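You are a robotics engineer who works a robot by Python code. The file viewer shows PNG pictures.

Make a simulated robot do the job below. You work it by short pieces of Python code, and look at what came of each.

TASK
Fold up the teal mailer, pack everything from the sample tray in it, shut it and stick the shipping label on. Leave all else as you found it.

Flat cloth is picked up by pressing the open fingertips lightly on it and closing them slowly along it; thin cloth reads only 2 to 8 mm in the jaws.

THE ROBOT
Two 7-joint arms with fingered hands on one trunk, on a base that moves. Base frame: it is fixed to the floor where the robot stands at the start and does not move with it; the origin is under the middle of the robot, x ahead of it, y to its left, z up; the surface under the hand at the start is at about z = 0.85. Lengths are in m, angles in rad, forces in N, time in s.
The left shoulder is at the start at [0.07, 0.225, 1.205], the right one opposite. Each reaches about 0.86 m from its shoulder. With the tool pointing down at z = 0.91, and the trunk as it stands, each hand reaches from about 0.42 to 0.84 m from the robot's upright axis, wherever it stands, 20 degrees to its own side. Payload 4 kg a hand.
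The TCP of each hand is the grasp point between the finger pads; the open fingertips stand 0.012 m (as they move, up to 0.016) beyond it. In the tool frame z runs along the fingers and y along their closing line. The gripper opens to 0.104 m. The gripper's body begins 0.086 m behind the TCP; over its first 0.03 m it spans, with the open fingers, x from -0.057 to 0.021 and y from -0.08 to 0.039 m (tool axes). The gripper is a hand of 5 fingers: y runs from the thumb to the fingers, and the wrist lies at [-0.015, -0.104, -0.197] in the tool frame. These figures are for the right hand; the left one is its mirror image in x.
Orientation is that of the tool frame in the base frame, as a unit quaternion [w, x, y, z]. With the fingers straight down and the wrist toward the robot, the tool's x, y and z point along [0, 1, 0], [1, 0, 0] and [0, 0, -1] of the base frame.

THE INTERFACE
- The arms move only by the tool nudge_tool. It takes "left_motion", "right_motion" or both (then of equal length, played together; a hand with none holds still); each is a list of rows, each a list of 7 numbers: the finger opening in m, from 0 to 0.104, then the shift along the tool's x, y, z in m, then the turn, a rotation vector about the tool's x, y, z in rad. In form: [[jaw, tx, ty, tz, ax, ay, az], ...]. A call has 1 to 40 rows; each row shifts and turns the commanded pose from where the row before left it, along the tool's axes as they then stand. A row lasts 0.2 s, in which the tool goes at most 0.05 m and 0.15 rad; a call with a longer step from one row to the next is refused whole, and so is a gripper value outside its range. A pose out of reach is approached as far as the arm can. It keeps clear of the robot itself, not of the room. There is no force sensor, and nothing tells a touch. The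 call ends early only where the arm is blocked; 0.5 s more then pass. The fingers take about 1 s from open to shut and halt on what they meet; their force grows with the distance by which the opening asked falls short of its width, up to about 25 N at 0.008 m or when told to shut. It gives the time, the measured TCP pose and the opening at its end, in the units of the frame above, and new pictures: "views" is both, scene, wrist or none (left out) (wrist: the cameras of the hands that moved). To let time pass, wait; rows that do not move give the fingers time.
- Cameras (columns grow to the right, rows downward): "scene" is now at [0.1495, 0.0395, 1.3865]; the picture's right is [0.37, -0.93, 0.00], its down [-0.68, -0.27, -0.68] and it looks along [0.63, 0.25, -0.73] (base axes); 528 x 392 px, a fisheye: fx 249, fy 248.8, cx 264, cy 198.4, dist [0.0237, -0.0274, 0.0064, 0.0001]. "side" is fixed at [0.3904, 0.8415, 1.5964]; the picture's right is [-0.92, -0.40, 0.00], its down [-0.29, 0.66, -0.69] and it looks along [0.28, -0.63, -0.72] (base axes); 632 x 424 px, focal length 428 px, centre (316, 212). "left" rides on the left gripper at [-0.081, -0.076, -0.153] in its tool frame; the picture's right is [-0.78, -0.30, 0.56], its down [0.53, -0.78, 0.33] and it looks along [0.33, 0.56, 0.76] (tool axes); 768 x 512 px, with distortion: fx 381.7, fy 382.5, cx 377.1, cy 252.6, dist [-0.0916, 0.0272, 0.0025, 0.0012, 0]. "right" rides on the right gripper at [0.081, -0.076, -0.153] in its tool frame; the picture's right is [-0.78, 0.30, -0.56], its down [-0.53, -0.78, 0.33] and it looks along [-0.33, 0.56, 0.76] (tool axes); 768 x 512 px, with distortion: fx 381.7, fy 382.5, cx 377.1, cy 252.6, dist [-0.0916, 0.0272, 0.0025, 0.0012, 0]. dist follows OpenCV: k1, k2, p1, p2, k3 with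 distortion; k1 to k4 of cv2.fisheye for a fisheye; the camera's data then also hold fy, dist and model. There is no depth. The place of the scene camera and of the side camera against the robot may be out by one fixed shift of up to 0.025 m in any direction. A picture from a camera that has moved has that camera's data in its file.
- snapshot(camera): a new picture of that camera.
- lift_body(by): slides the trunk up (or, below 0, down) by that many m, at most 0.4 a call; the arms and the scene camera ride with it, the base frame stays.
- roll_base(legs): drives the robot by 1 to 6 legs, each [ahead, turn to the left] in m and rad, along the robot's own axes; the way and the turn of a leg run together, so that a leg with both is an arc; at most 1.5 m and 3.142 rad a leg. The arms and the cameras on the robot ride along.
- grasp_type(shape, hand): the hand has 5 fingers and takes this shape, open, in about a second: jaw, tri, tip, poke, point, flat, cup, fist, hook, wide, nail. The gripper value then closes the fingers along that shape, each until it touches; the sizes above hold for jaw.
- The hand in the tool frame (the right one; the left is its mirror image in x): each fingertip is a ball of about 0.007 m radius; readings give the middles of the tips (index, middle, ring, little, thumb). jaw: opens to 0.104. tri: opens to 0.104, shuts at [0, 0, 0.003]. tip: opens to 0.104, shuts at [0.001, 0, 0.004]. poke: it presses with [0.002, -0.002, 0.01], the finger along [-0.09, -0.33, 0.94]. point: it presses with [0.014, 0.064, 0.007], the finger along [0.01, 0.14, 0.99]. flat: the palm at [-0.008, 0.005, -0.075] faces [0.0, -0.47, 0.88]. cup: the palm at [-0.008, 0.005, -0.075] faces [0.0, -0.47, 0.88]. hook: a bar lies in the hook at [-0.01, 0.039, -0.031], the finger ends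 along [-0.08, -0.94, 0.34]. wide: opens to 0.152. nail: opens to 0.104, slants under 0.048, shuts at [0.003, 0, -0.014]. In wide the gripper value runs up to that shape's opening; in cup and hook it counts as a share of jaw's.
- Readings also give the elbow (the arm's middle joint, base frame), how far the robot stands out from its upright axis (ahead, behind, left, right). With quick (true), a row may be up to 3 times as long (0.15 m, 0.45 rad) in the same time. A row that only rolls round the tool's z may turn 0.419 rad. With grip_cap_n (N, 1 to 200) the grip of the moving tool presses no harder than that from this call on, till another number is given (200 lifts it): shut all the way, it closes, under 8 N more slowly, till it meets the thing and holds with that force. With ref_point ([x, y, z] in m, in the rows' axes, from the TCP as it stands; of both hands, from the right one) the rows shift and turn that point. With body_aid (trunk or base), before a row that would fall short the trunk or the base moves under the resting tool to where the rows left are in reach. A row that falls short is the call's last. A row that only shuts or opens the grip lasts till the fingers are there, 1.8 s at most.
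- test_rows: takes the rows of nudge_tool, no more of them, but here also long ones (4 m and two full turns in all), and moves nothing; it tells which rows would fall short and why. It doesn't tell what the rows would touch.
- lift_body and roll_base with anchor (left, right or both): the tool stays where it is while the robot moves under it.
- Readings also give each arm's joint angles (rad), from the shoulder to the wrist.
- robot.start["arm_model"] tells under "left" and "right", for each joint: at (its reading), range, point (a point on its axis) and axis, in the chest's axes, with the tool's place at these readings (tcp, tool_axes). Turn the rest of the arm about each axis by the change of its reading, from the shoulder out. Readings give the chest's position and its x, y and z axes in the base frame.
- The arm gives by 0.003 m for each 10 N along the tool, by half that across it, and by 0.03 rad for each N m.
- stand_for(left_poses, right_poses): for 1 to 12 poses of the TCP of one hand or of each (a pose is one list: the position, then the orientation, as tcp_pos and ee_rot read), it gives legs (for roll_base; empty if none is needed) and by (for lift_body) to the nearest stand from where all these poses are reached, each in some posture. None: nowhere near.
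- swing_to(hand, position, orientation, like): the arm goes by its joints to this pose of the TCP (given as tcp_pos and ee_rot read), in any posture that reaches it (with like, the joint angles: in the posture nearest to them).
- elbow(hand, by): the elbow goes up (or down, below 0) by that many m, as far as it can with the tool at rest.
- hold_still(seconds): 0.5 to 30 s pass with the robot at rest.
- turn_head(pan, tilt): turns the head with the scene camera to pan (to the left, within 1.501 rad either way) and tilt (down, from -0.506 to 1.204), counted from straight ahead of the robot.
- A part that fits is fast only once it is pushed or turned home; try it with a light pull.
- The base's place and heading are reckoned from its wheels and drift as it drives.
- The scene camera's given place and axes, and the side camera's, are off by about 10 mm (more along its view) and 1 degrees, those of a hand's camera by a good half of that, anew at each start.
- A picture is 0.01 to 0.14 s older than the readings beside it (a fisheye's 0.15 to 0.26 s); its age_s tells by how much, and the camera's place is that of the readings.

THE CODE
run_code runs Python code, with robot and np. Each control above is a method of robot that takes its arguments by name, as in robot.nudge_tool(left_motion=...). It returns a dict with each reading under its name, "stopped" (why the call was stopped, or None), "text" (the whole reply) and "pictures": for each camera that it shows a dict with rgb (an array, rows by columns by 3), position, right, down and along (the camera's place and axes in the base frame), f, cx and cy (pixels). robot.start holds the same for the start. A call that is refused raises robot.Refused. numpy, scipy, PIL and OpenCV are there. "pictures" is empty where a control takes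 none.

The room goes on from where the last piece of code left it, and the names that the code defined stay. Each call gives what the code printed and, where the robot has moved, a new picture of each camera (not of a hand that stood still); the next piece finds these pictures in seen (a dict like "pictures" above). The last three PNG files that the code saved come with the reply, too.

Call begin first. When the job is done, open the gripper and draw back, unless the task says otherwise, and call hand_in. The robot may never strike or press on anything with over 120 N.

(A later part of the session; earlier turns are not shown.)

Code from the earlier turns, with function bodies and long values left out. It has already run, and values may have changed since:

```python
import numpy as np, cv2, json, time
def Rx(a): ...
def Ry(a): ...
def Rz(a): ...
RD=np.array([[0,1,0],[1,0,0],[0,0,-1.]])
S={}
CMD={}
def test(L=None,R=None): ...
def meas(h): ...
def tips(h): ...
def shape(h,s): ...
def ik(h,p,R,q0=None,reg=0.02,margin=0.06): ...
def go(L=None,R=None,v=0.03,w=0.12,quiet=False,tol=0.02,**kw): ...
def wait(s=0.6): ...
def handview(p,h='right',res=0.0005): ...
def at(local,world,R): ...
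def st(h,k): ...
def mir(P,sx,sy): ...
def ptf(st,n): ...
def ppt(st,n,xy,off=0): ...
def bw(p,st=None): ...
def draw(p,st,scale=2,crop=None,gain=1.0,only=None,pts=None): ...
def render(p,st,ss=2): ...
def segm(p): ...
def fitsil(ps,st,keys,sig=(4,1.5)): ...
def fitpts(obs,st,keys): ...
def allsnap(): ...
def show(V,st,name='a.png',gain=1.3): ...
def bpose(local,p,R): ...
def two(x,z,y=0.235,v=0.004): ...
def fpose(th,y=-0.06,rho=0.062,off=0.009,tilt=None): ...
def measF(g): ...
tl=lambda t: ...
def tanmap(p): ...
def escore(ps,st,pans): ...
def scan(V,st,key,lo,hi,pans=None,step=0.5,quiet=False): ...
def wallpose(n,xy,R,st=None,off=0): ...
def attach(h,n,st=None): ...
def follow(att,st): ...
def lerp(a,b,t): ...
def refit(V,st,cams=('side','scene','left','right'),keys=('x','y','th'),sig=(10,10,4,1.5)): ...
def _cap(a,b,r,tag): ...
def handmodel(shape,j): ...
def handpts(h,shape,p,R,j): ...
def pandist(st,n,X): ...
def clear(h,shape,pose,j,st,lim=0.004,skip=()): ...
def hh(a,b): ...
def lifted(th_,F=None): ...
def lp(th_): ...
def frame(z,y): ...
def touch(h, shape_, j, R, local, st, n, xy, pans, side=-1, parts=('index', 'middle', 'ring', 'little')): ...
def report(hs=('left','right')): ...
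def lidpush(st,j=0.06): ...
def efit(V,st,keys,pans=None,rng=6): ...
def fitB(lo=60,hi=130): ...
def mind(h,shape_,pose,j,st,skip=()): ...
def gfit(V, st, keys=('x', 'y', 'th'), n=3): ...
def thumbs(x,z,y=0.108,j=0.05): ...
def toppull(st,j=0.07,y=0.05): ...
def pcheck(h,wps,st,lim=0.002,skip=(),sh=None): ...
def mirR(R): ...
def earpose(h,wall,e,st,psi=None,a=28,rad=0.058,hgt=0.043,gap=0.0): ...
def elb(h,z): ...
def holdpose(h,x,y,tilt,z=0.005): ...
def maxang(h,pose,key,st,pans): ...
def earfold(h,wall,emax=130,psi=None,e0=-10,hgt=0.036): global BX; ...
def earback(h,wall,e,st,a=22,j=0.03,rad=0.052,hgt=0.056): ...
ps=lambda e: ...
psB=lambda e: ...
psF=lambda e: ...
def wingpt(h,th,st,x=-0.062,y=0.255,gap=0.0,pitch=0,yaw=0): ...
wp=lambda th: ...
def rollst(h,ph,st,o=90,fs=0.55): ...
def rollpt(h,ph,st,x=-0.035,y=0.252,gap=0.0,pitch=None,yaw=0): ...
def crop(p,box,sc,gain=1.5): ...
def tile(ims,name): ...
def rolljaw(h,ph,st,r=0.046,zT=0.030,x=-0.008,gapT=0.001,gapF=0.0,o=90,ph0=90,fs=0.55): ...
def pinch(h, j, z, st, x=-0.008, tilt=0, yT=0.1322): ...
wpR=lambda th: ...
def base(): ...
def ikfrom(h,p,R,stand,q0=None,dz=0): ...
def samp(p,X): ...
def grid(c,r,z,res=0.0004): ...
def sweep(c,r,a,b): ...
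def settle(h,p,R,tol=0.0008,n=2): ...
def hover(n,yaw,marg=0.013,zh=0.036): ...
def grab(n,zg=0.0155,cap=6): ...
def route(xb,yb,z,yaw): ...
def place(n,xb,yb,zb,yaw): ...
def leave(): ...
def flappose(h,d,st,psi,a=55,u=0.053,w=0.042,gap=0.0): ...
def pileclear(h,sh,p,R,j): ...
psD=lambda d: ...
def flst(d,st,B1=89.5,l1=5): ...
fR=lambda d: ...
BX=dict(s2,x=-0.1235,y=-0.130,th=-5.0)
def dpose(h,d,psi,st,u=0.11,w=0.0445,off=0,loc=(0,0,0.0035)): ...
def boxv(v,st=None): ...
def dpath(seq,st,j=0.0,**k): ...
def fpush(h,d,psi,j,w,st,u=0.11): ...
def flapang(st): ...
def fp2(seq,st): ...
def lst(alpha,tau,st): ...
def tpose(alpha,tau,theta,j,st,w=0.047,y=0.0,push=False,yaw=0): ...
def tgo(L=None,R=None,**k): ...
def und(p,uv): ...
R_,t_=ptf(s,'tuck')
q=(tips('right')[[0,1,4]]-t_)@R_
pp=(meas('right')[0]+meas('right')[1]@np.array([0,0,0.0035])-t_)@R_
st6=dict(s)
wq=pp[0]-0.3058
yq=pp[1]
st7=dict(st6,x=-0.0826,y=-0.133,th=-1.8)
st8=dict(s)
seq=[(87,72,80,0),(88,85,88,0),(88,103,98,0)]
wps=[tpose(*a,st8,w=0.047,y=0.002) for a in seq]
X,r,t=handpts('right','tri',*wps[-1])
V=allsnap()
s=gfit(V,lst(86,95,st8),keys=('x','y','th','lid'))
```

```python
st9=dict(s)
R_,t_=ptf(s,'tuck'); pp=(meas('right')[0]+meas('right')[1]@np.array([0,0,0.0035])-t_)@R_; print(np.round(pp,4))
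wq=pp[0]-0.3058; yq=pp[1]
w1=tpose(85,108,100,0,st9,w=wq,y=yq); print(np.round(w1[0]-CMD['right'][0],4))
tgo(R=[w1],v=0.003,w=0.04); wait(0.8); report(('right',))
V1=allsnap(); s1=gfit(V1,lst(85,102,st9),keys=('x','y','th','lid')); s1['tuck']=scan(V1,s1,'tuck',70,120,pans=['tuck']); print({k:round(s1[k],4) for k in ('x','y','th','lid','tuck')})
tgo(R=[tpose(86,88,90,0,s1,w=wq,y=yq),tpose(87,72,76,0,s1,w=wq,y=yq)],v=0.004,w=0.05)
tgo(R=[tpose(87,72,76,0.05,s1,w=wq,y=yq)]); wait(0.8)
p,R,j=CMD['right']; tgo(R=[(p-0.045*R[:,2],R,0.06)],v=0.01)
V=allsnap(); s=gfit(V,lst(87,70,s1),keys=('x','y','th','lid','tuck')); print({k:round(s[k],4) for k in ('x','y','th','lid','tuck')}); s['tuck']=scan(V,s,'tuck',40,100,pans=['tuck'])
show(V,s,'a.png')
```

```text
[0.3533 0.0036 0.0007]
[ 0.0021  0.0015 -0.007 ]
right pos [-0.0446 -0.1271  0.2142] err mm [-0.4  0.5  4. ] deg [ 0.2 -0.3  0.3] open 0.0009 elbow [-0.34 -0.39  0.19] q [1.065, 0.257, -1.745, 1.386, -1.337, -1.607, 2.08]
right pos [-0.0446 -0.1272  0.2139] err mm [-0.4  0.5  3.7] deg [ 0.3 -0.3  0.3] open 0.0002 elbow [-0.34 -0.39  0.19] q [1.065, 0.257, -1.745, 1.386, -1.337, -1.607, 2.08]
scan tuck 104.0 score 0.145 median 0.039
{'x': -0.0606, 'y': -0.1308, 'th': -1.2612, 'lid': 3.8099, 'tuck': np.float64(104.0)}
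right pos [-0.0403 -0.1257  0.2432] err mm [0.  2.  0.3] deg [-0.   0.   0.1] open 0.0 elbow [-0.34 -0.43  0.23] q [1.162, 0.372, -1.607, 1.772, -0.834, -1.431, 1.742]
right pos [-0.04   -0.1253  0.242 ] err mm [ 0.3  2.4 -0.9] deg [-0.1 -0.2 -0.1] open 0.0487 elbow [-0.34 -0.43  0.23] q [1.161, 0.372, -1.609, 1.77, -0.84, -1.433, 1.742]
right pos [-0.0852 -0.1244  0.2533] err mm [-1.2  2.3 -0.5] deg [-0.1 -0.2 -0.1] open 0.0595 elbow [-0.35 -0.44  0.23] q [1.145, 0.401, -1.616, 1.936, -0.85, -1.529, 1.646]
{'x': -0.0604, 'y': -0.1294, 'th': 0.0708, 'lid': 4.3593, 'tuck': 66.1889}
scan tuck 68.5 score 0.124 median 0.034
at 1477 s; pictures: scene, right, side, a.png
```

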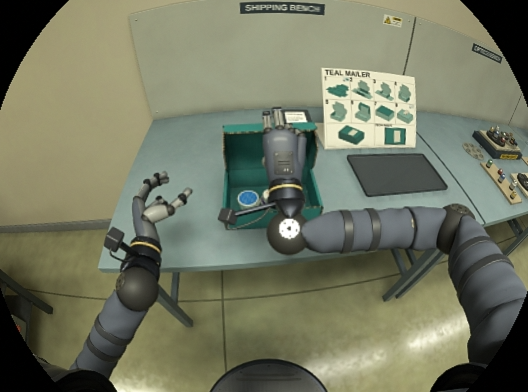

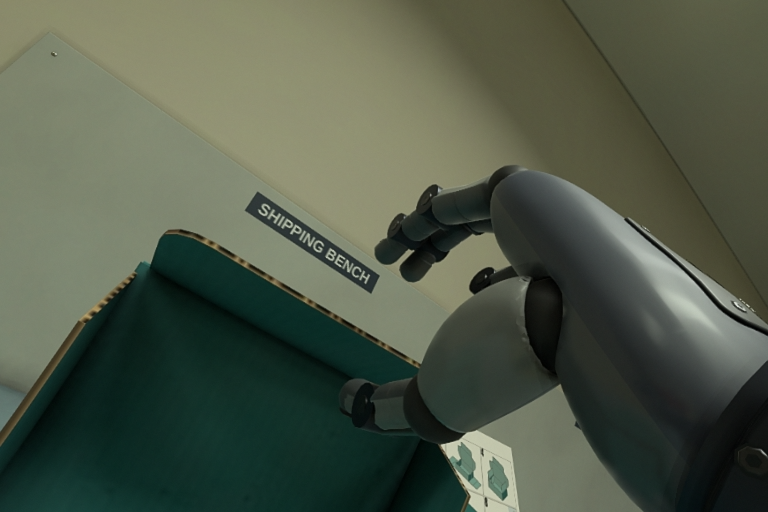

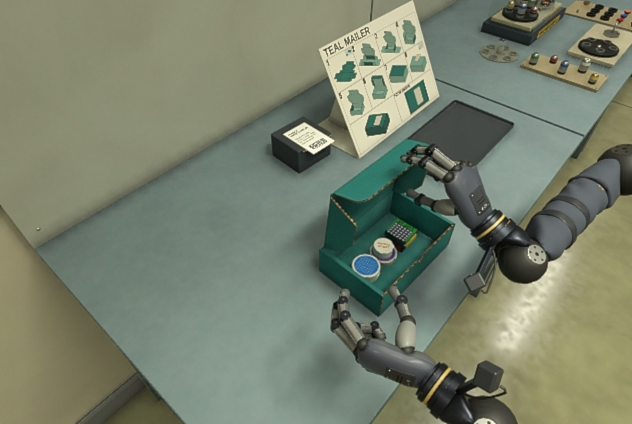

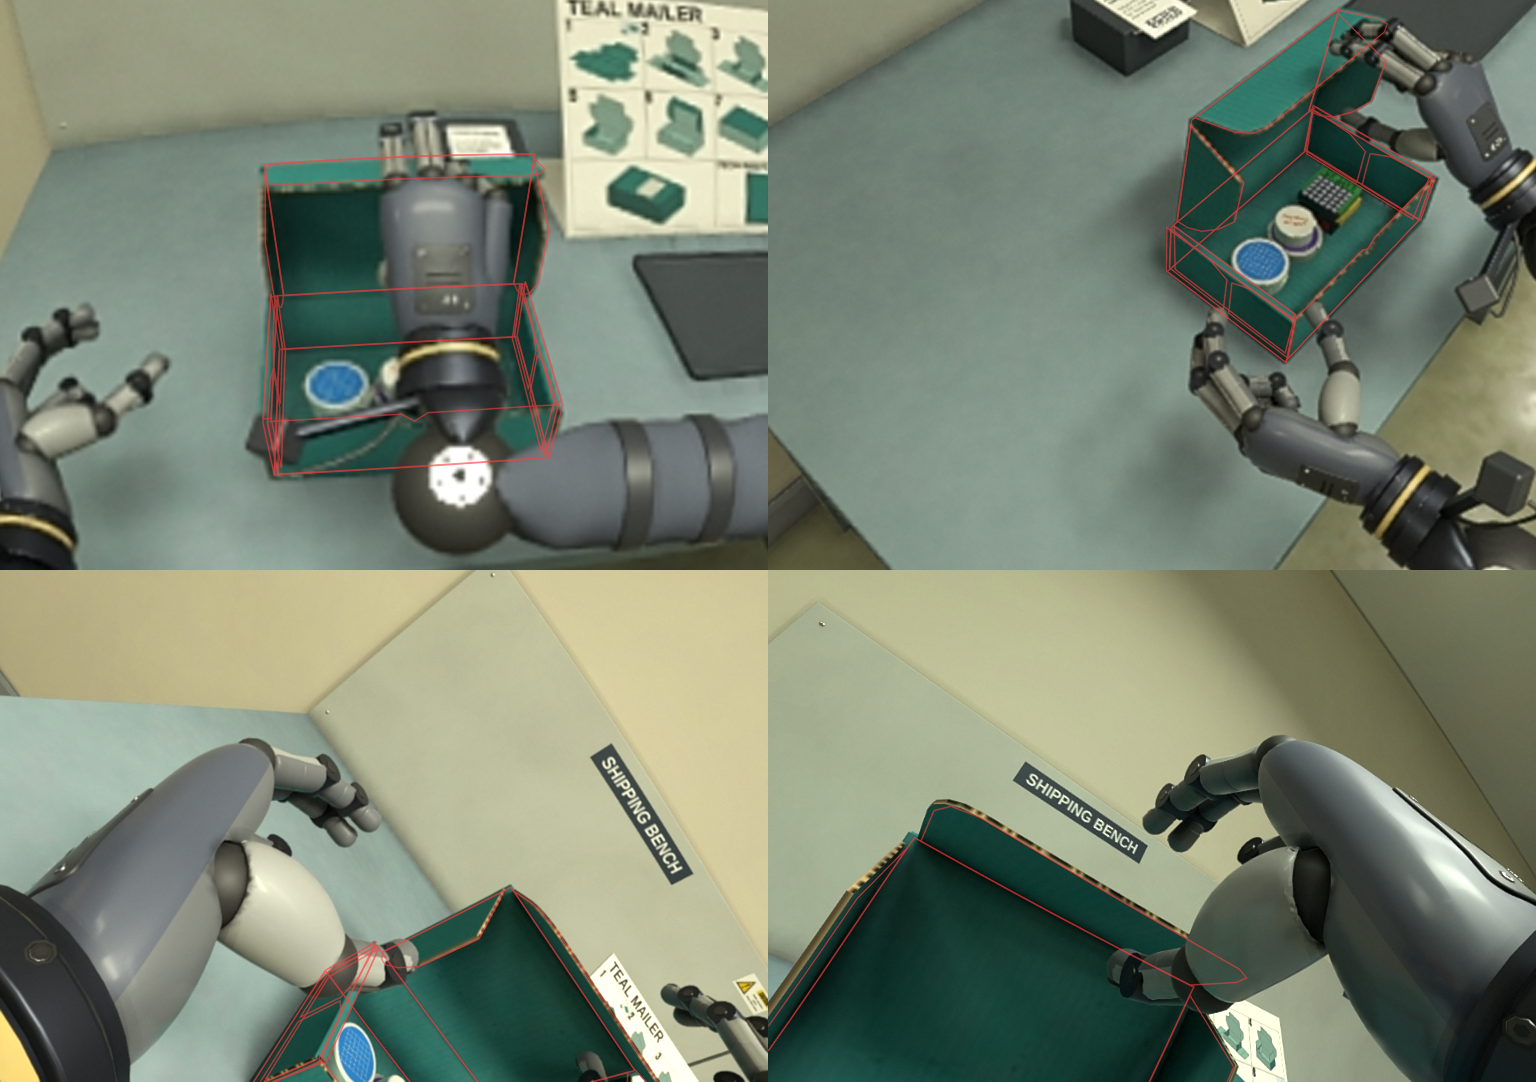

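```python
s['tuck']=67.5; BX.update(s)
def wroll(al,ta,th,w0=0.057,lag0=0): return w0-0.007*np.radians((90-al+ta)-th-lag0)
seqA=[(84.6,67.5,72),(75,70,68),(60,73,62),(45,75,58),(32,77,58)]
q=S['right_joint angles']
for al,ta,th in seqA+[(27,90,60),(27,106,60),(22,103,60)]:
    w_=wroll(al,ta,th); p,R,j=tpose(al,ta,th,0.03,BX,w=w_,push=True); q,e1,e2=ik('right',p,R,q)
    X,r,t=handpts('right','tri',p,R,j)
    print((al,ta,th),round(w_,4),np.round(p,3),round(e1,4),round(e2,3),clear('right','tri',(p,R),j,lst(al,ta,BX),0.012),'low %.3f'%(X[:,2]-r).min())
def lpress(al,st,u=0.05,y=0.0,gap=0.0,tilt=0,roll=0,yaw=-90):
    R=Rz(st['th'])@Ry(tilt)@Rx(roll)@Rz(yaw)@RD
    return (at((0,0,0.003),ppt(lst(al,90,st),'lid',(0.1518+u,y),-0.0085-gap),R),R,0.0)
for yaw,roll in [(-90,0),(-90,-15),(-60,0),(-45,0)]:
  for al in (32,20,0):
    p,R,j=lpress(al,BX,yaw=yaw,roll=roll); q,e1,e2=ik('left',p,R,[1.0,0.8,-1.0,1.2,0.5,-1.2,0.0])
    print(yaw,roll,al,np.round(p,3),np.round(q,2),round(e1,4),round(e2,3),clear('left','tip',(p,R),0,lst(al,100,BX),0.02),hh(('tip',p,R,0),('tri',*tpose(32,77,58,0.03,BX,w=0.047,push=True))))
```

```text
(84.6, 67.5, 72) 0.0569 [-0.06  -0.129  0.233] 0.0 0.001 ['index-tuck 8', 'indextip-tuck -2', 'middle-tuck 10', 'middletip-tuck -2'] low 0.148
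(75, 70, 68) 0.0549 [-0.088 -0.129  0.218] 0.0 0.001 ['index-tuck 10', 'indextip-tuck -2', 'middletip-tuck -2'] low 0.148
(60, 73, 62) 0.052 [-0.126 -0.129  0.187] 0.0 0.001 ['index-tuck 11', 'indextip-tuck -2', 'middletip-tuck -2'] low 0.141
(45, 75, 58) 0.0494 [-0.153 -0.13   0.15 ] 0.0 0.0 ['index-tuck 10', 'indextip-tuck -2', 'middletip-tuck -2'] low 0.119
(32, 77, 58) 0.0476 [-0.167 -0.13   0.112] 0.0 0.001 ['index-tuck 8', 'indextip-tuck -2', 'middletip-tuck -2'] low 0.082
(27, 90, 60) 0.0456 [-0.162 -0.13   0.091] 0.0 0.001 ['index-tuck 6', 'indextip-tuck -2', 'middle-tuck 10', 'middletip-tuck -2'] low 0.053
(27, 106, 60) 0.0437 [-0.15  -0.13   0.087] 0.0 0.0 ['thumbtip-F 10', 'index-tuck 3', 'indextip-tuck -2', 'middle-tuck 6', 'middletip-tuck -2'] low 0.049
(22, 103, 60) 0.0434 [-0.154 -0.13   0.075] 0.0 0.0 ['indextip-F 9', 'middletip-F 8', 'index-tuck 2', 'indextip-tuck -2', 'middle-tuck 5', 'middletip-tuck -2'] low 0.036
-90 0 32 [-0.021 -0.129  0.113] [ 1.2   0.05 -0.71  0.79  1.24 -1.47 -1.  ] 0.0 0.019 ['index-lid 4', 'indextip-lid -3', 'thumb-lid 11', 'thumbtip-lid -1'] index/middletip 112
-90 0 20 [-0.027 -0.129  0.104] [ 1.17  0.07 -0.72  0.84  1.25 -1.46 -0.98] 0.0 0.017 ['index-lid 6', 'indextip-lid -3', 'thumb-lid 13', 'thumbtip-lid -1'] index/middletip 106
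-90 0 0 [-0.033 -0.129  0.087] [ 1.14  0.08 -0.74  0.88  1.25 -1.44 -0.97] 0.0 0.016 ['index-lid 8', 'indextip-lid -2', 'thumb-lid 14', 'thumbtip-lid -1'] camera/index 97
-90 -15 32 [-0.021 -0.129  0.113] [ 1.09  0.11 -0.58  0.86  1.39 -1.4  -1.1 ] 0.0 0.018 ['index-lid 7', 'indextip-lid -2', 'thumb-lid 7', 'thumbtip-lid -3'] index/middletip 112
-90 -15 20 [-0.027 -0.129  0.104] [ 1.06  0.13 -0.59  0.9   1.39 -1.39 -1.09] 0.0 0.017 ['index-lid 9', 'indextip-lid -1', 'thumb-lid 8', 'thumbtip-lid -3'] index/middletip 106
-90 -15 0 [-0.033 -0.129  0.087] [ 1.02  0.14 -0.6   0.93  1.39 -1.37 -1.1 ] 0.0 0.017 ['index-lid 11', 'indextip-lid 0', 'thumb-lid 8', 'thumbtip-lid -3'] palm/index 98
-60 0 32 [-0.021 -0.129  0.113] [ 1.12  0.2  -0.86  1.17  1.06 -1.27 -0.28] 0.0 0.007 ['index-lid 8', 'indextip-lid -2', 'thumb-lid 6', 'thumbtip-lid -3'] camera/middle 85
-60 0 20 [-0.027 -0.129  0.104] [ 1.1   0.21 -0.87  1.2   1.05 -1.26 -0.26] 0.0 0.007 ['index-lid 8', 'indextip-lid -2', 'thumb-lid 10', 'thumbtip-lid -2'] camera/middle 76
-60 0 0 [-0.033 -0.129  0.087] [ 1.07  0.22 -0.88  1.22  1.04 -1.23 -0.25] 0.0 0.006 ['index-lid 8', 'indextip-lid -2', 'thumb-lid 14', 'thumbtip-lid -1'] camera/middle 59
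-45 0 32 [-0.021 -0.129  0.113] [ 1.1   0.21 -0.9   1.28  0.88 -1.27  0.08] 0.0 0.003 ['index-lid 10', 'indextip-lid -1', 'thumb-lid 4', 'thumbtip-lid -4'] camera/middle 77
-45 0 20 [-0.027 -0.129  0.104] [ 1.08  0.23 -0.91  1.31  0.87 -1.26  0.1 ] 0.0 0.003 ['index-lid 9', 'indextip-lid -1', 'thumb-lid 8', 'thumbtip-lid -3'] camera/middle 67
-45 0 0 [-0.033 -0.129  0.087] [ 1.05  0.24 -0.92  1.33  0.85 -1.23  0.11] 0.0 0.002 ['index-lid 8', 'indextip-lid -2', 'thumb-lid 14', 'thumbtip-lid -1'] camera/middle 50
at 1477 s; pictures: none, as the robot has not moved
```

```python
pL,RL,_=lpress(30,BX,yaw=-75,roll=-6)
pc,Rc,_=CMD['left']
ok=tgo(L=[(np.array([-0.10,0.17,0.22]),Rc,0.06),(np.array([-0.05,0.17,0.22]),RL,0.03),(np.array([-0.04,0.10,0.20]),RL,0.03)])
if ok:
    shape('left','tip'); go(L=[(CMD['left'][0],RL,0.0)],grip_cap_n=200,quiet=True)
    w0=tpose(84.6,67.5,72,0.03,BX,w=0.057,push=True)
    wps=[(w0[0]+np.array([-0.02,0,0.016]),w0[1],0.04),(w0[0]+np.array([0,0,0.006]),w0[1],0.03)]
    print(pcheck('right',wps,BX,0.004)); tgo(R=wps,v=0.01)
    V=allsnap(); show(V,BX,'a.png')
```

```text
left pos [-0.0389  0.1009  0.2004] err mm [1.1 0.9 0.4] deg [-0.  0. -0.] open 0.0297 elbow [-0.33  0.34  0.3 ] q [1.319, 0.768, -1.018, 1.234, -1.306, 1.368, 2.314]
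{'indextip-tuck': (4.0, '4/4'), 'middletip-tuck': (4.0, '4/4')}
right pos [-0.0596 -0.1275  0.2384] err mm [ 0.1  1.9 -1. ] deg [ 0.2 -0.3  0. ] open 0.0303 elbow [-0.35 -0.45  0.23] q [1.141, 0.412, -1.585, 1.876, -0.778, -1.435, 1.682]
at 1491 s; pictures: scene, right, left, side, a.png
```

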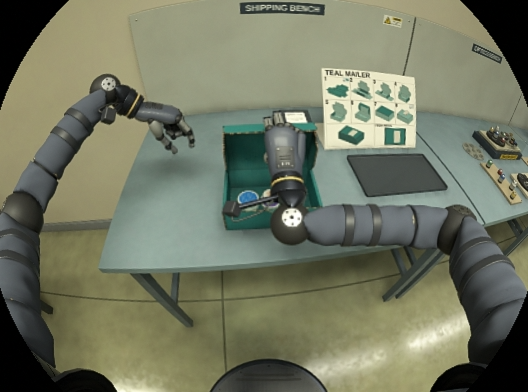

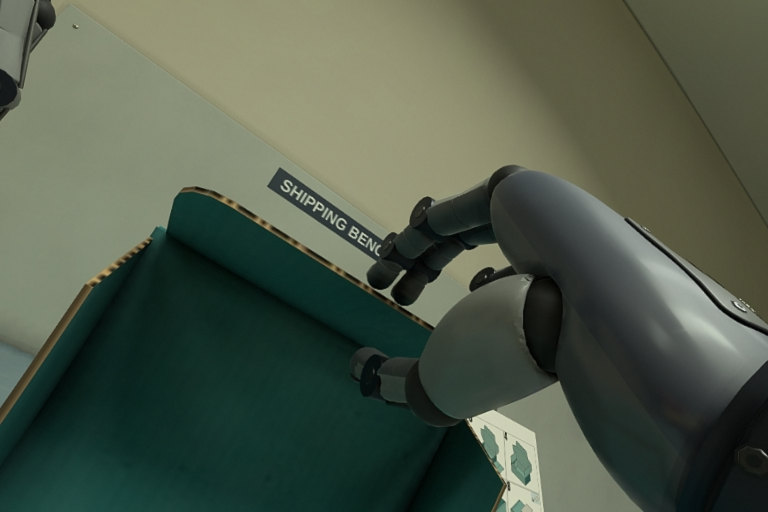

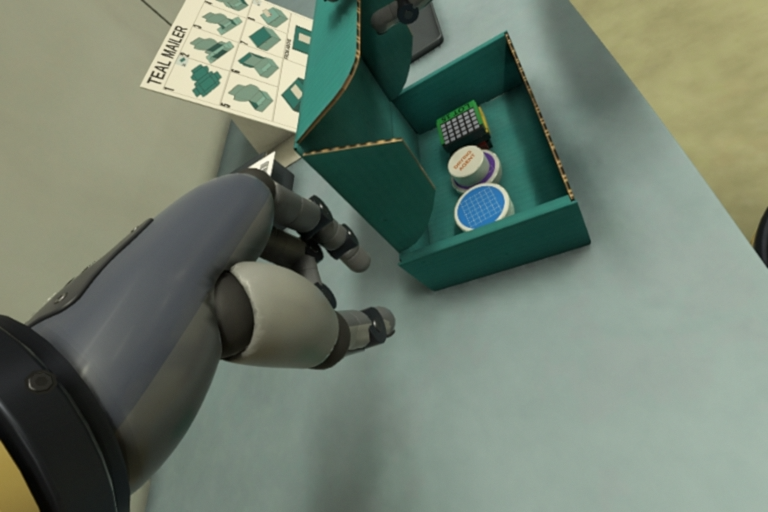

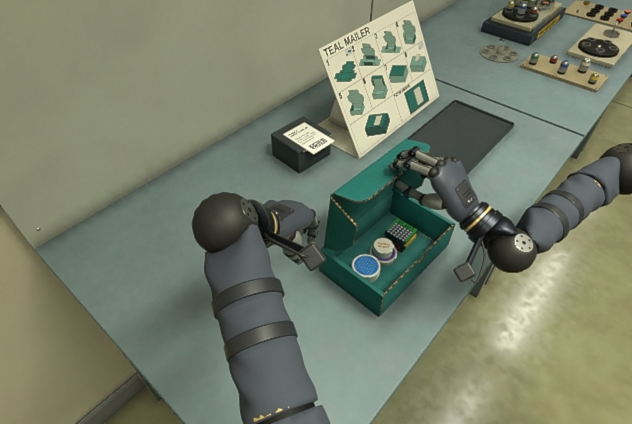

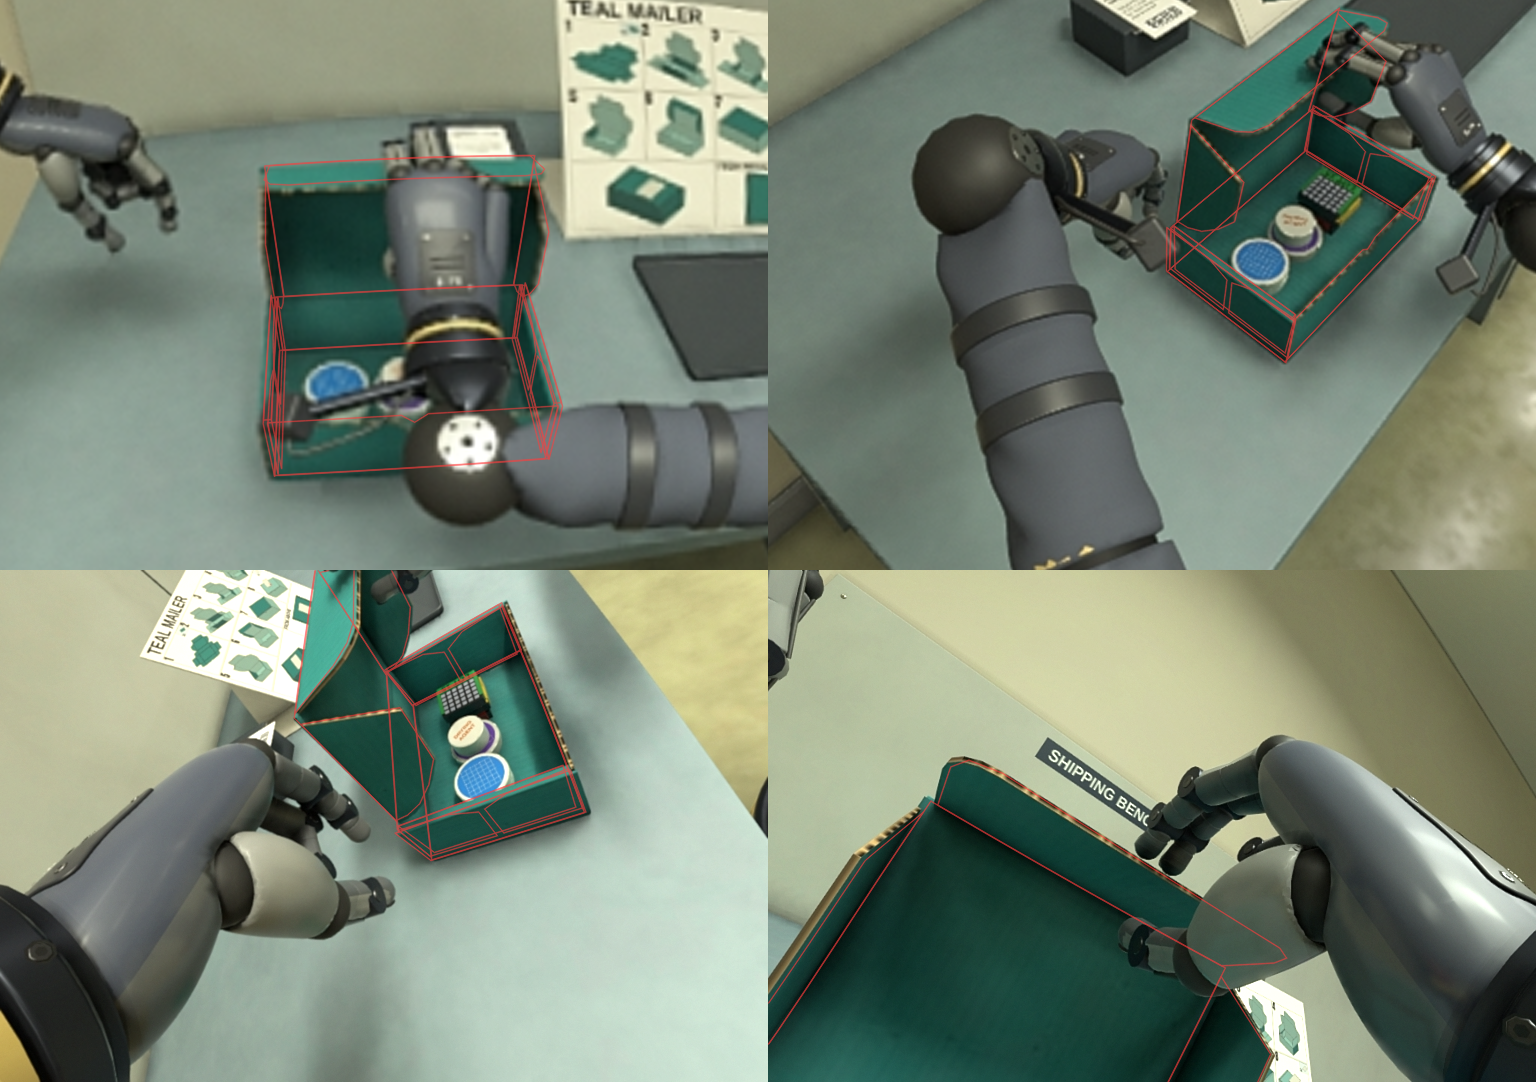

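```python
print(S['left_opening'],CMD['left'][2],S['left_shape'])
def pa(al,ta,th,st,dw=0): return tpose(al,ta,th,0.03,st,w=wroll(al,ta,th)+dw,push=True,y=-0.001)
seq=[(84.6,68,72),(80,69.5,70),(75,70.5,68),(68,72,65),(62,73,62),(55,74,60)]
tgo(R=[pa(*a,BX) for a in seq],v=0.005,w=0.05); wait(0.5)
V=allsnap(); s=efit(V,lst(55,74,BX),['x','y','th','lid','tuck']); print({k:round(s[k],4) for k in ('x','y','th','lid','tuck')})
show(V,s,'a.png')
```

```text
0.0268 0.0 tip
right pos [-0.1372 -0.1268  0.1757] err mm [-1.2  3.7  0.4] deg [0.2 0.  0.1] open 0.0303 elbow [-0.37 -0.45  0.2 ] q [1.04, 0.449, -1.644, 2.098, -0.686, -1.597, 1.585]
{'x': -0.0637, 'y': -0.1264, 'th': -0.045, 'lid': 35.215, 'tuck': 72.218}
at 1497 s; pictures: scene, right, left, side, a.png
```

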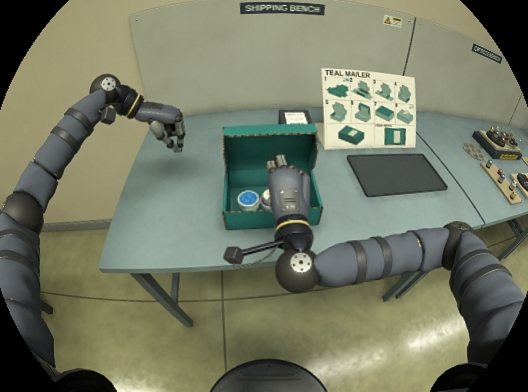

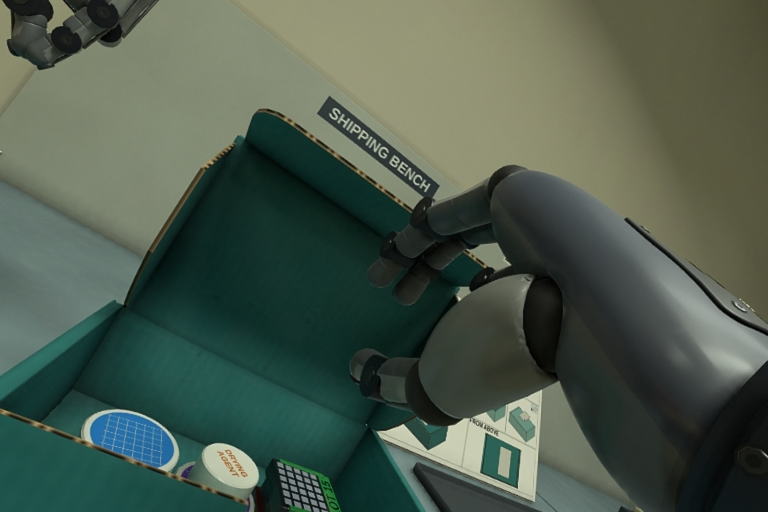

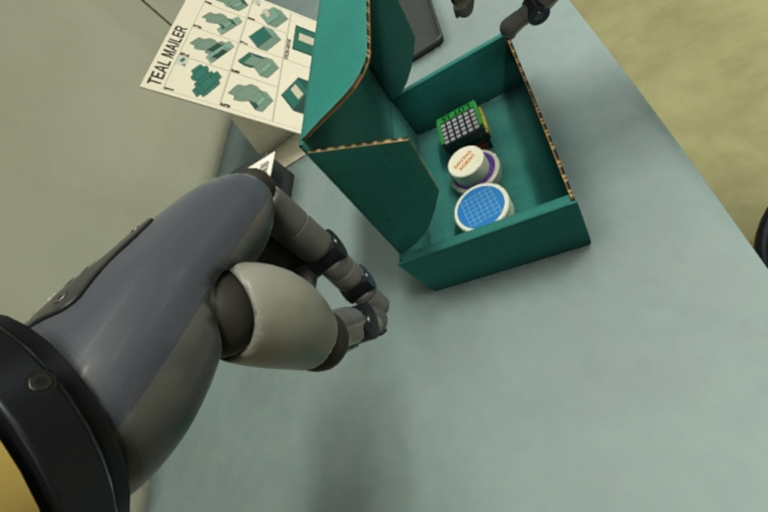

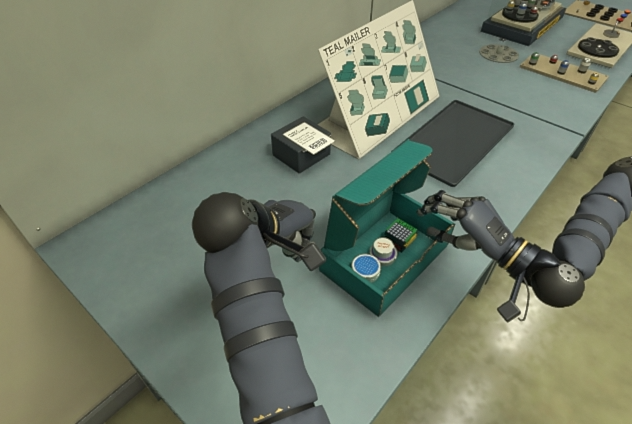

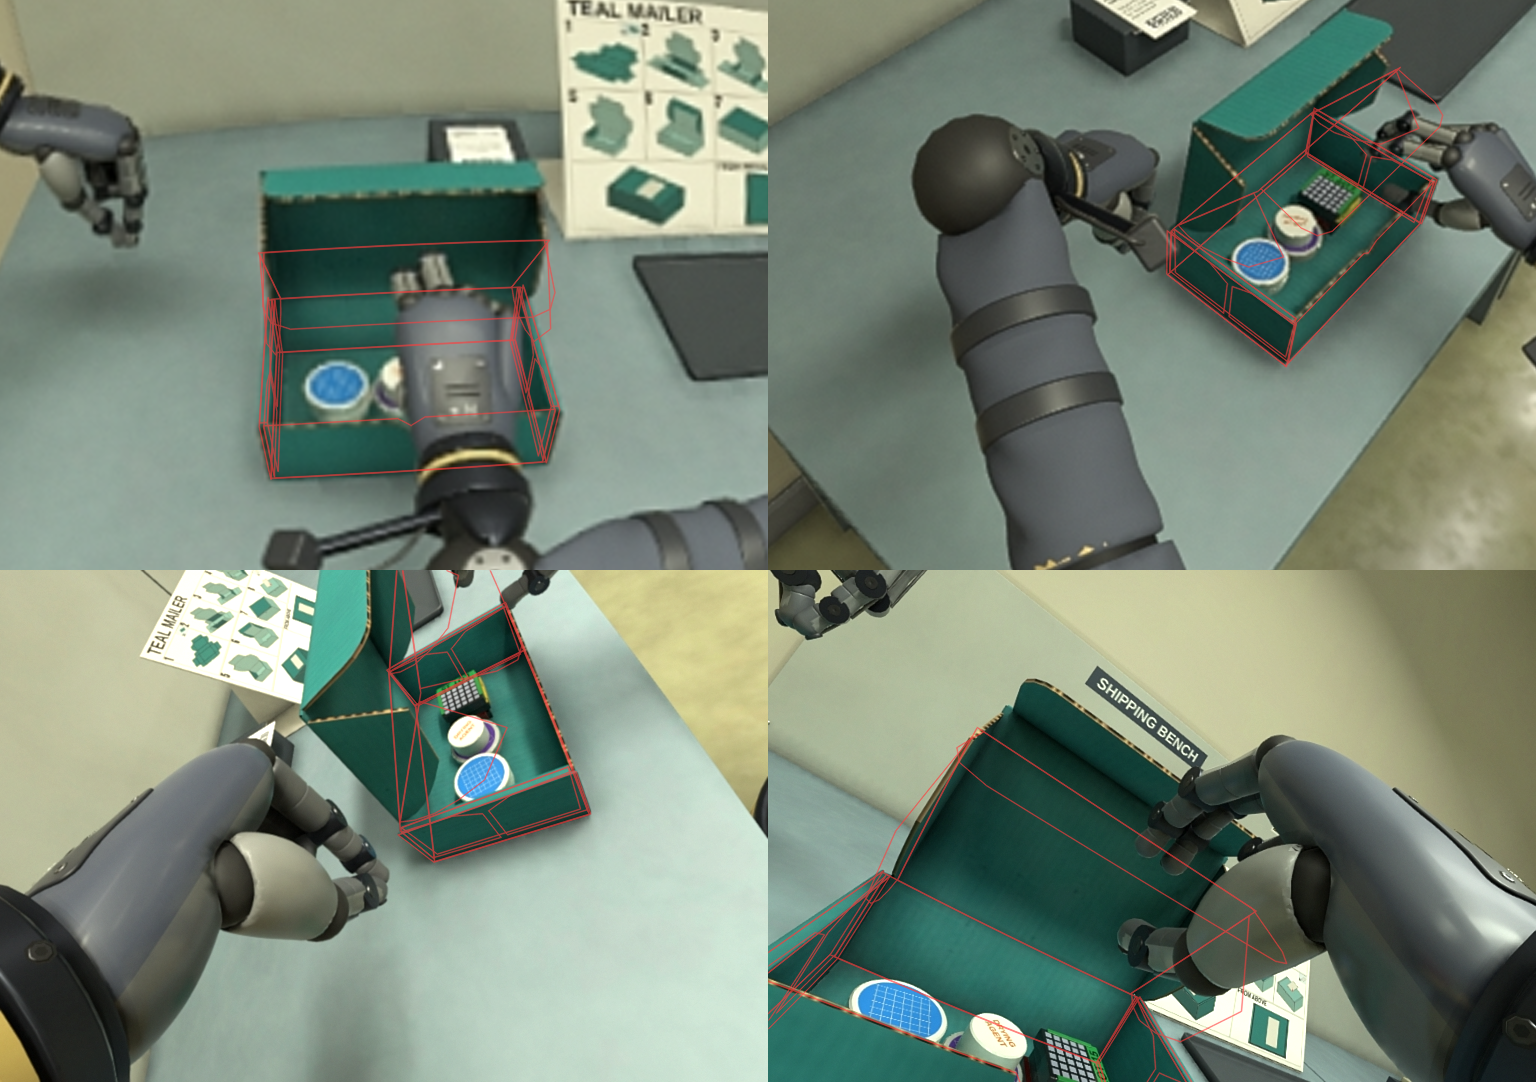

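```python
s=gfit(V,lst(83,70,BX),keys=('x','y','th','lid','tuck')); s=efit(V,s,['x','y','th','lid','tuck']); print({k:round(s[k],4) for k in ('x','y','th','lid','tuck')})
BX.update(s); a0=180-BX['B']-BX['lid']; t0=BX['tuck']
w0=pa(a0,t0,72,BX,-0.005)
wps=[(CMD['right'][0]+np.array([-0.012,0,0.045]),w0[1],0.04),(w0[0]+np.array([-0.04,0,0.018]),w0[1],0.04),(w0[0]+np.array([-0.01,0,0.012]),w0[1],0.03),(w0[0]+np.array([0,0,0.005]),w0[1],0.03)]
print(pcheck('right',wps,BX,0.006)); tgo(R=wps,v=0.015)
seq=[(a0-1,t0+7,72),(76,t0+10,68),(70,t0+11,65)]
tgo(R=[pa(*a,BX,-0.005) for a in seq],v=0.004,w=0.05); wait(0.5)
V=allsnap(); s=efit(V,lst(70,t0+10,BX),['x','y','th','lid','tuck']); print({k:round(s[k],4) for k in ('x','y','th','lid','tuck')})
show(V,s,'a.png')
```

```text
{'x': -0.0637, 'y': -0.1256, 'th': -0.1147, 'lid': 5.9355, 'tuck': 69.4667}
{'indextip-tuck': (3.0, '17/17'), 'middletip-tuck': (3.0, '17/17')}
right pos [-0.0639 -0.1238  0.2336] err mm [-0.7  2.8  0.2] deg [-0.1  0.3  0.1] open 0.0297 elbow [-0.35 -0.44  0.22] q [1.148, 0.405, -1.602, 1.883, -0.768, -1.45, 1.679]
right pos [-0.0994 -0.1245  0.2005] err mm [ 0.2  2.1 -0.5] deg [0.1 0.1 0.2] open 0.031 elbow [-0.35 -0.45  0.21] q [1.093, 0.422, -1.611, 1.998, -0.703, -1.527, 1.614]
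{'x': -0.0634, 'y': -0.1268, 'th': -0.01, 'lid': 18.422, 'tuck': 79.7257}
at 1504 s; pictures: scene, right, side, a.png
```

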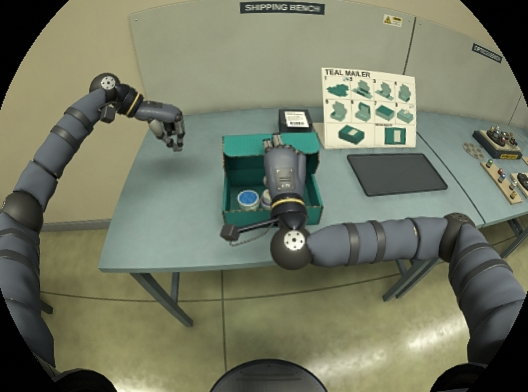

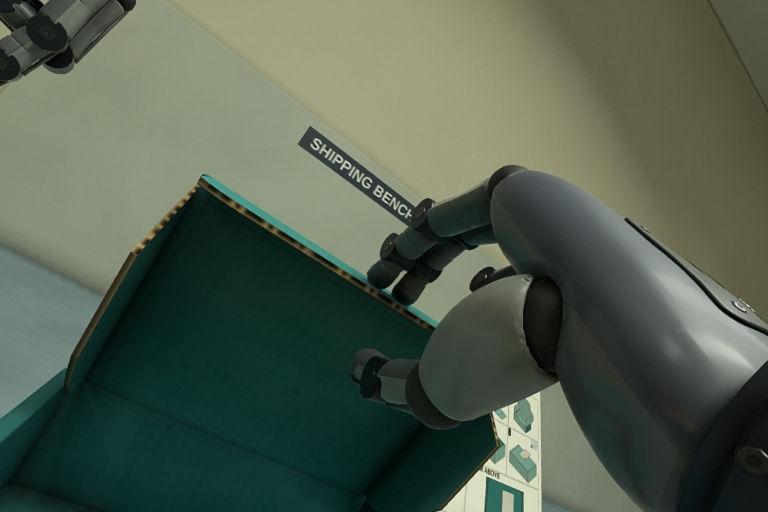

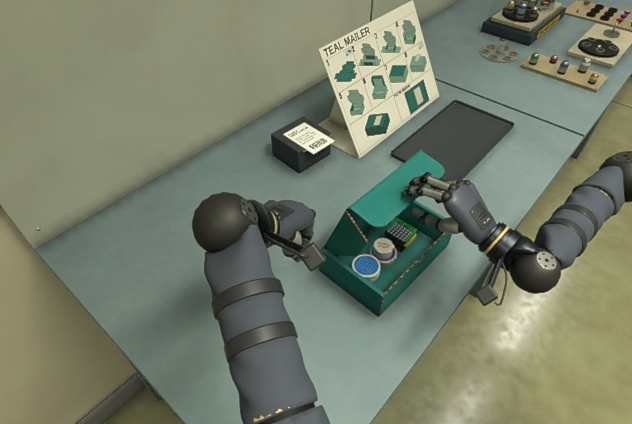

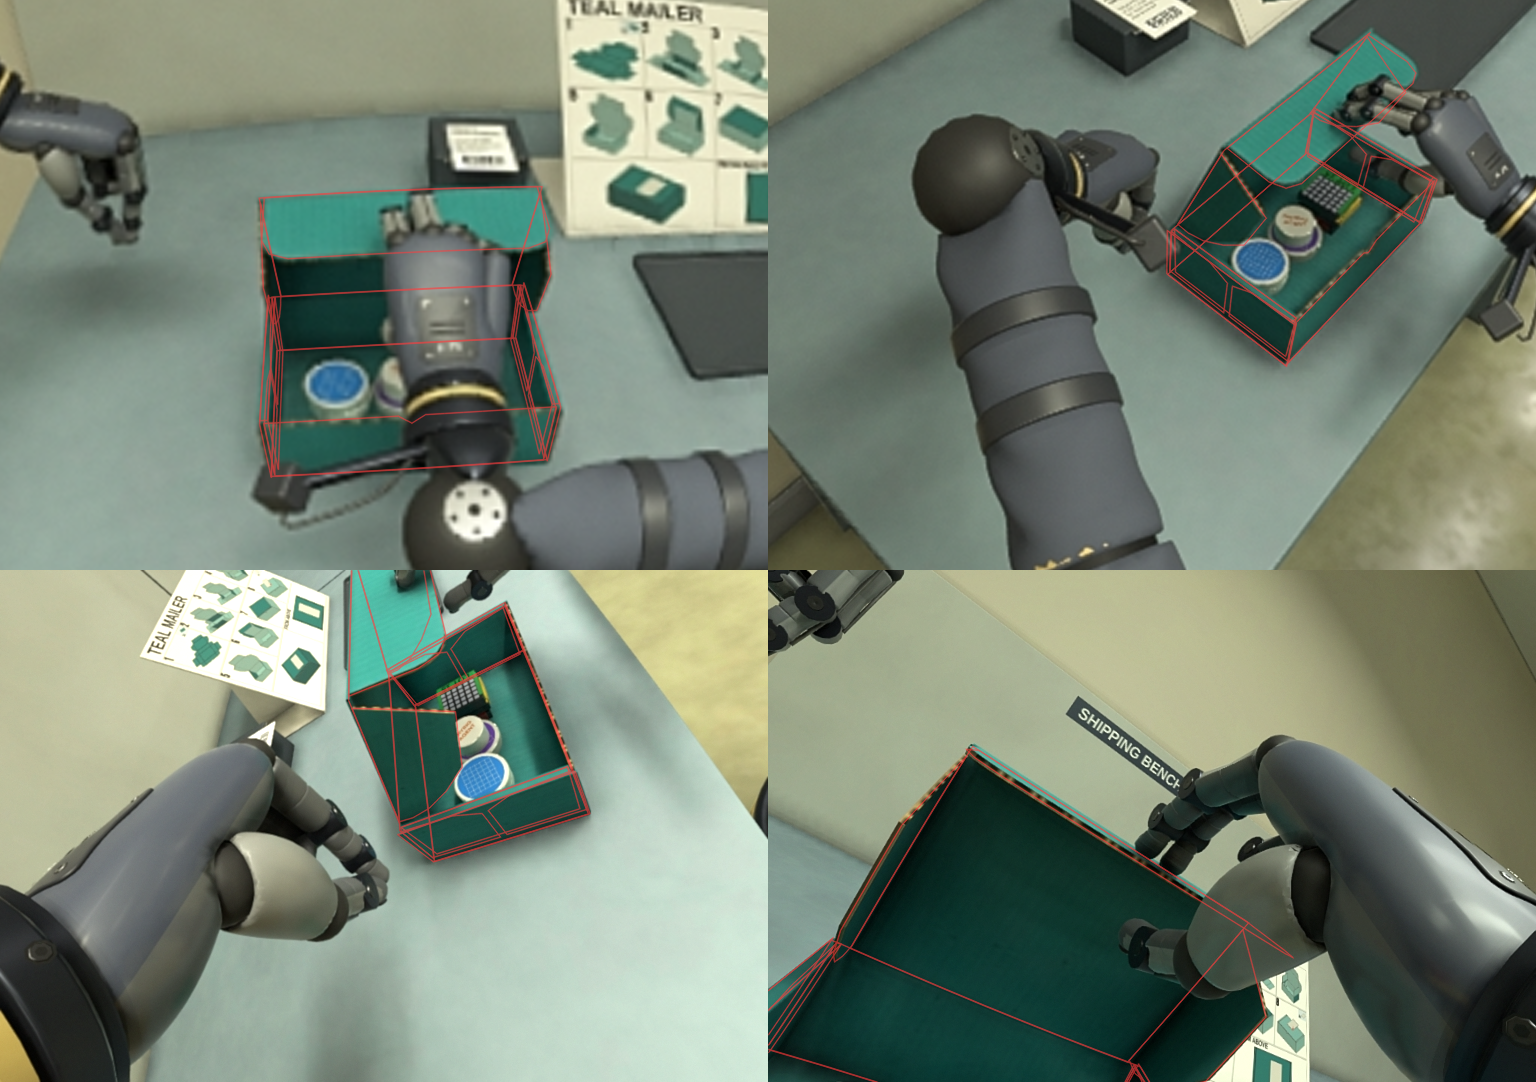

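```python
def tipw(s):
    R_,t_=ptf(s,'tuck'); q=((tips('right')[[0,1]]-t_)@R_).mean(0); return round(q[0]-0.3058,4),round(q[1],4),round(q[2],4)
def st_print(s): print({k:round(float(s[k]),4) for k in ('x','y','th','tuck')},'alpha %.1f'%(180-s['B']-s['lid']),'tip',tipw(s))
st_print(s)
seq=[(63,83,63),(55,84,60)]
tgo(R=[pa(*a,BX,-0.004) for a in seq],v=0.004,w=0.05); wait(0.5)
V=allsnap(); s=efit(V,lst(56,83,s),['x','y','th','lid','tuck']); st_print(s)
show(V,s,'a.png')
```

```text
{'x': -0.0634, 'y': -0.1268, 'th': -0.01, 'tuck': 79.7257} alpha 70.6 tip (np.float64(0.0487), np.float64(0.0018), np.float64(-0.0055))
right pos [-0.1338 -0.125   0.1691] err mm [-1.5  1.4 -0.1] deg [-0.  -0.1  0.2] open 0.0298 elbow [-0.37 -0.45  0.2 ] q [1.035, 0.433, -1.646, 2.072, -0.693, -1.592, 1.588]
{'x': -0.0628, 'y': -0.1263, 'th': -0.1775, 'tuck': 84.507} alpha 57.6 tip (np.float64(0.0556), np.float64(0.0003), np.float64(-0.0053))
at 1507 s; pictures: scene, right, side, a.png
```

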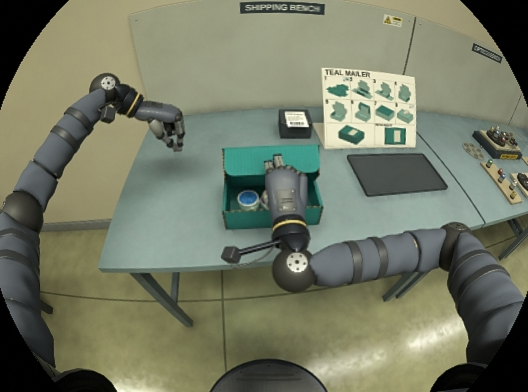

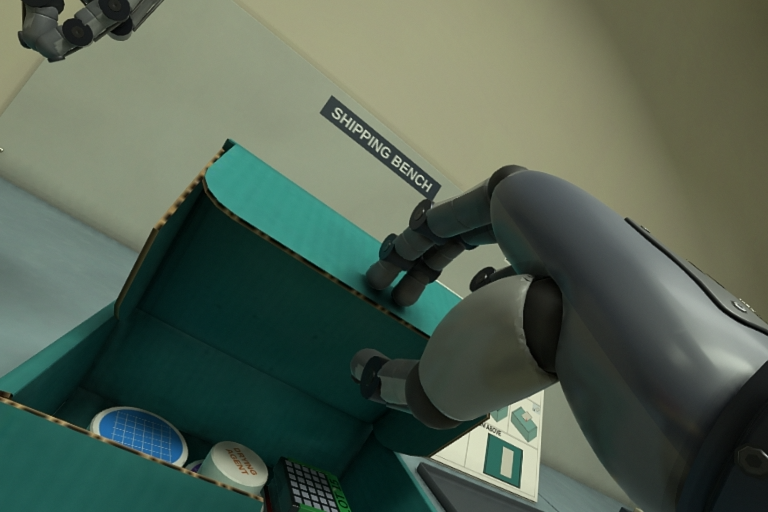

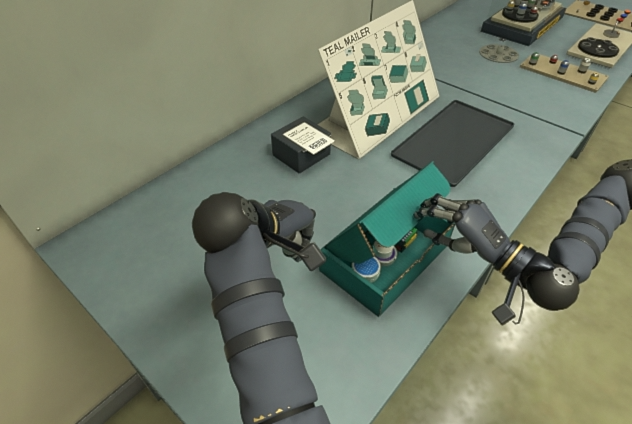

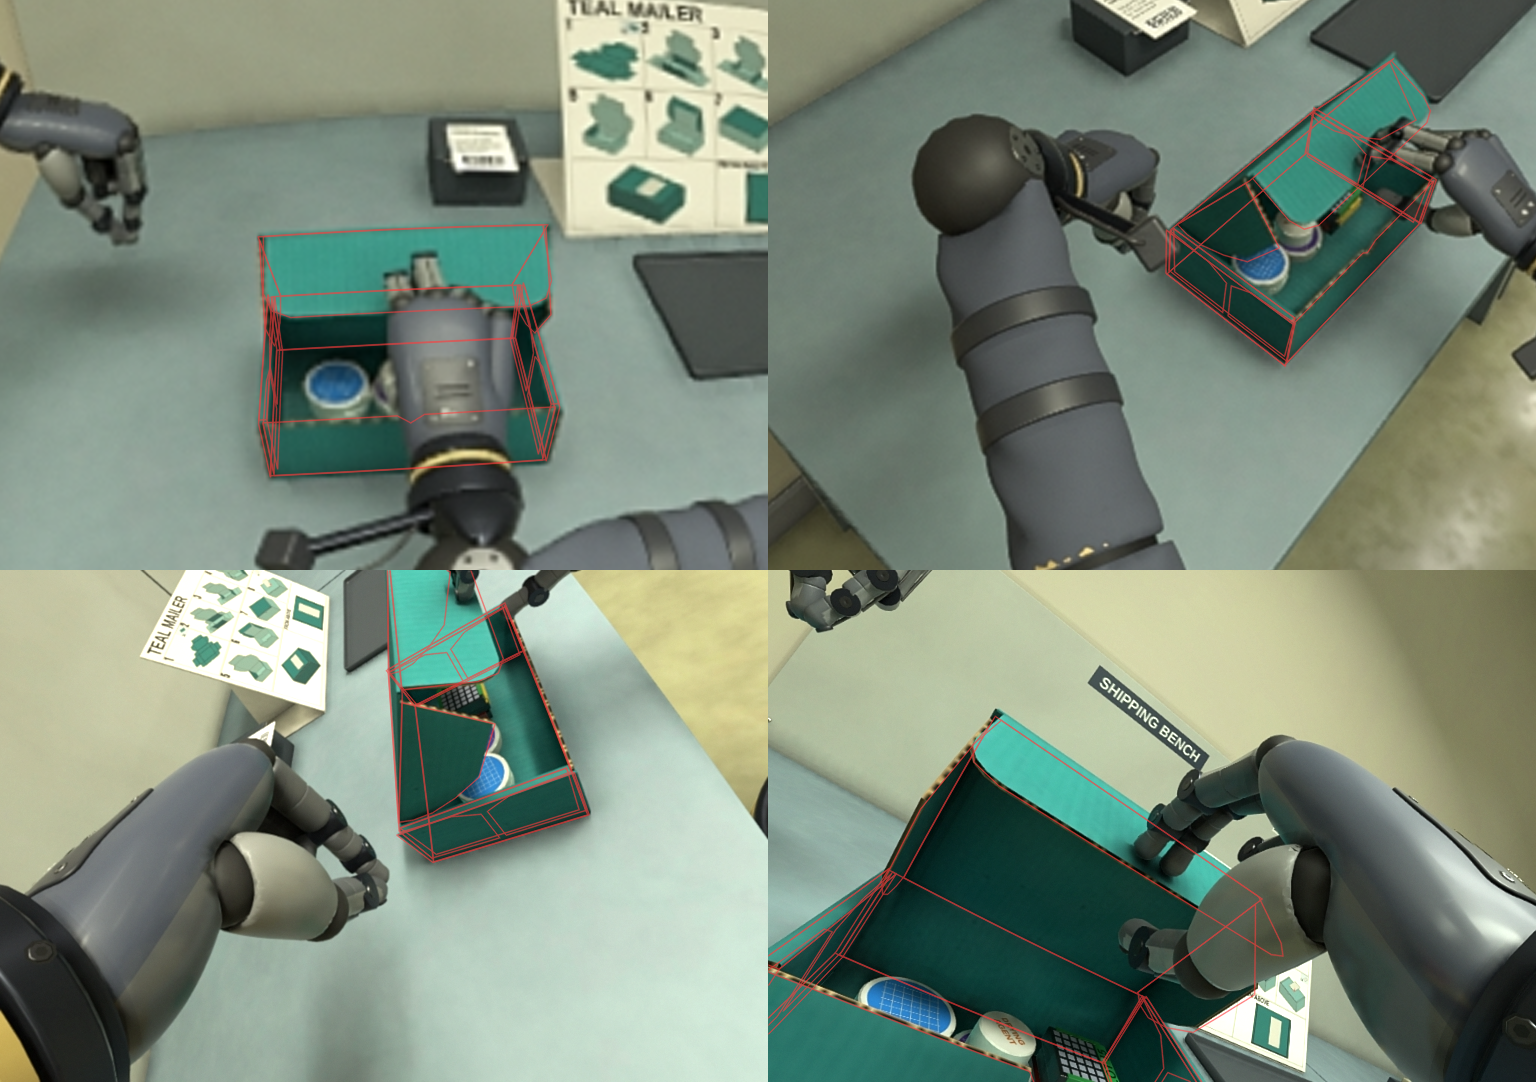

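```python
sA=dict(s); al=180-s['B']-s['lid']
def lp_(al,st,u=0.07,gap=0.0,y=0.0): return lpress(al,st,u=u,gap=gap,yaw=-75,roll=-4,y=y)
hov=lp_(al,sA,gap=0.012)
wps=[(hov[0]+np.array([0.0,0.20,0.025]),hov[1],0.0),(hov[0]+np.array([0.002,0.06,0.004]),hov[1],0.0),hov,lp_(al,sA,gap=0.003)]
print(np.round(hov[0],3),pcheck('left',wps,sA,0.012))
print(clear('left','tip',lp_(al,sA)[:2],0,sA,0.01), hh(('tip',*wps[-1]),('tri',*CMD['right'])))
print(test(L=wps+[lp_(40,sA),lp_(20,sA),lp_(0,sA)])[:400])
```

```text
[-0.005 -0.126  0.149] {'indextip-lid': (0.0, '29/29'), 'thumbtip-lid': (0.0, '29/29'), 'index-lid': (7.0, '29/29'), 'thumb-lid': (4.0, '29/29')}
['index-lid 4', 'indextip-lid -3', 'thumb-lid 1', 'thumbtip-lid -3'] camera/index 75
every row is in reach
left fingertips at the last pose, as now bent (base frame): [[0.468, 0.255, 0.933], [0.481, 0.265, 0.995], [0.497, 0.267, 1.001], [0.509, 0.267, 1.007], [0.473, 0.262, 0.935]]
at 1507 s; pictures: scene, side
```

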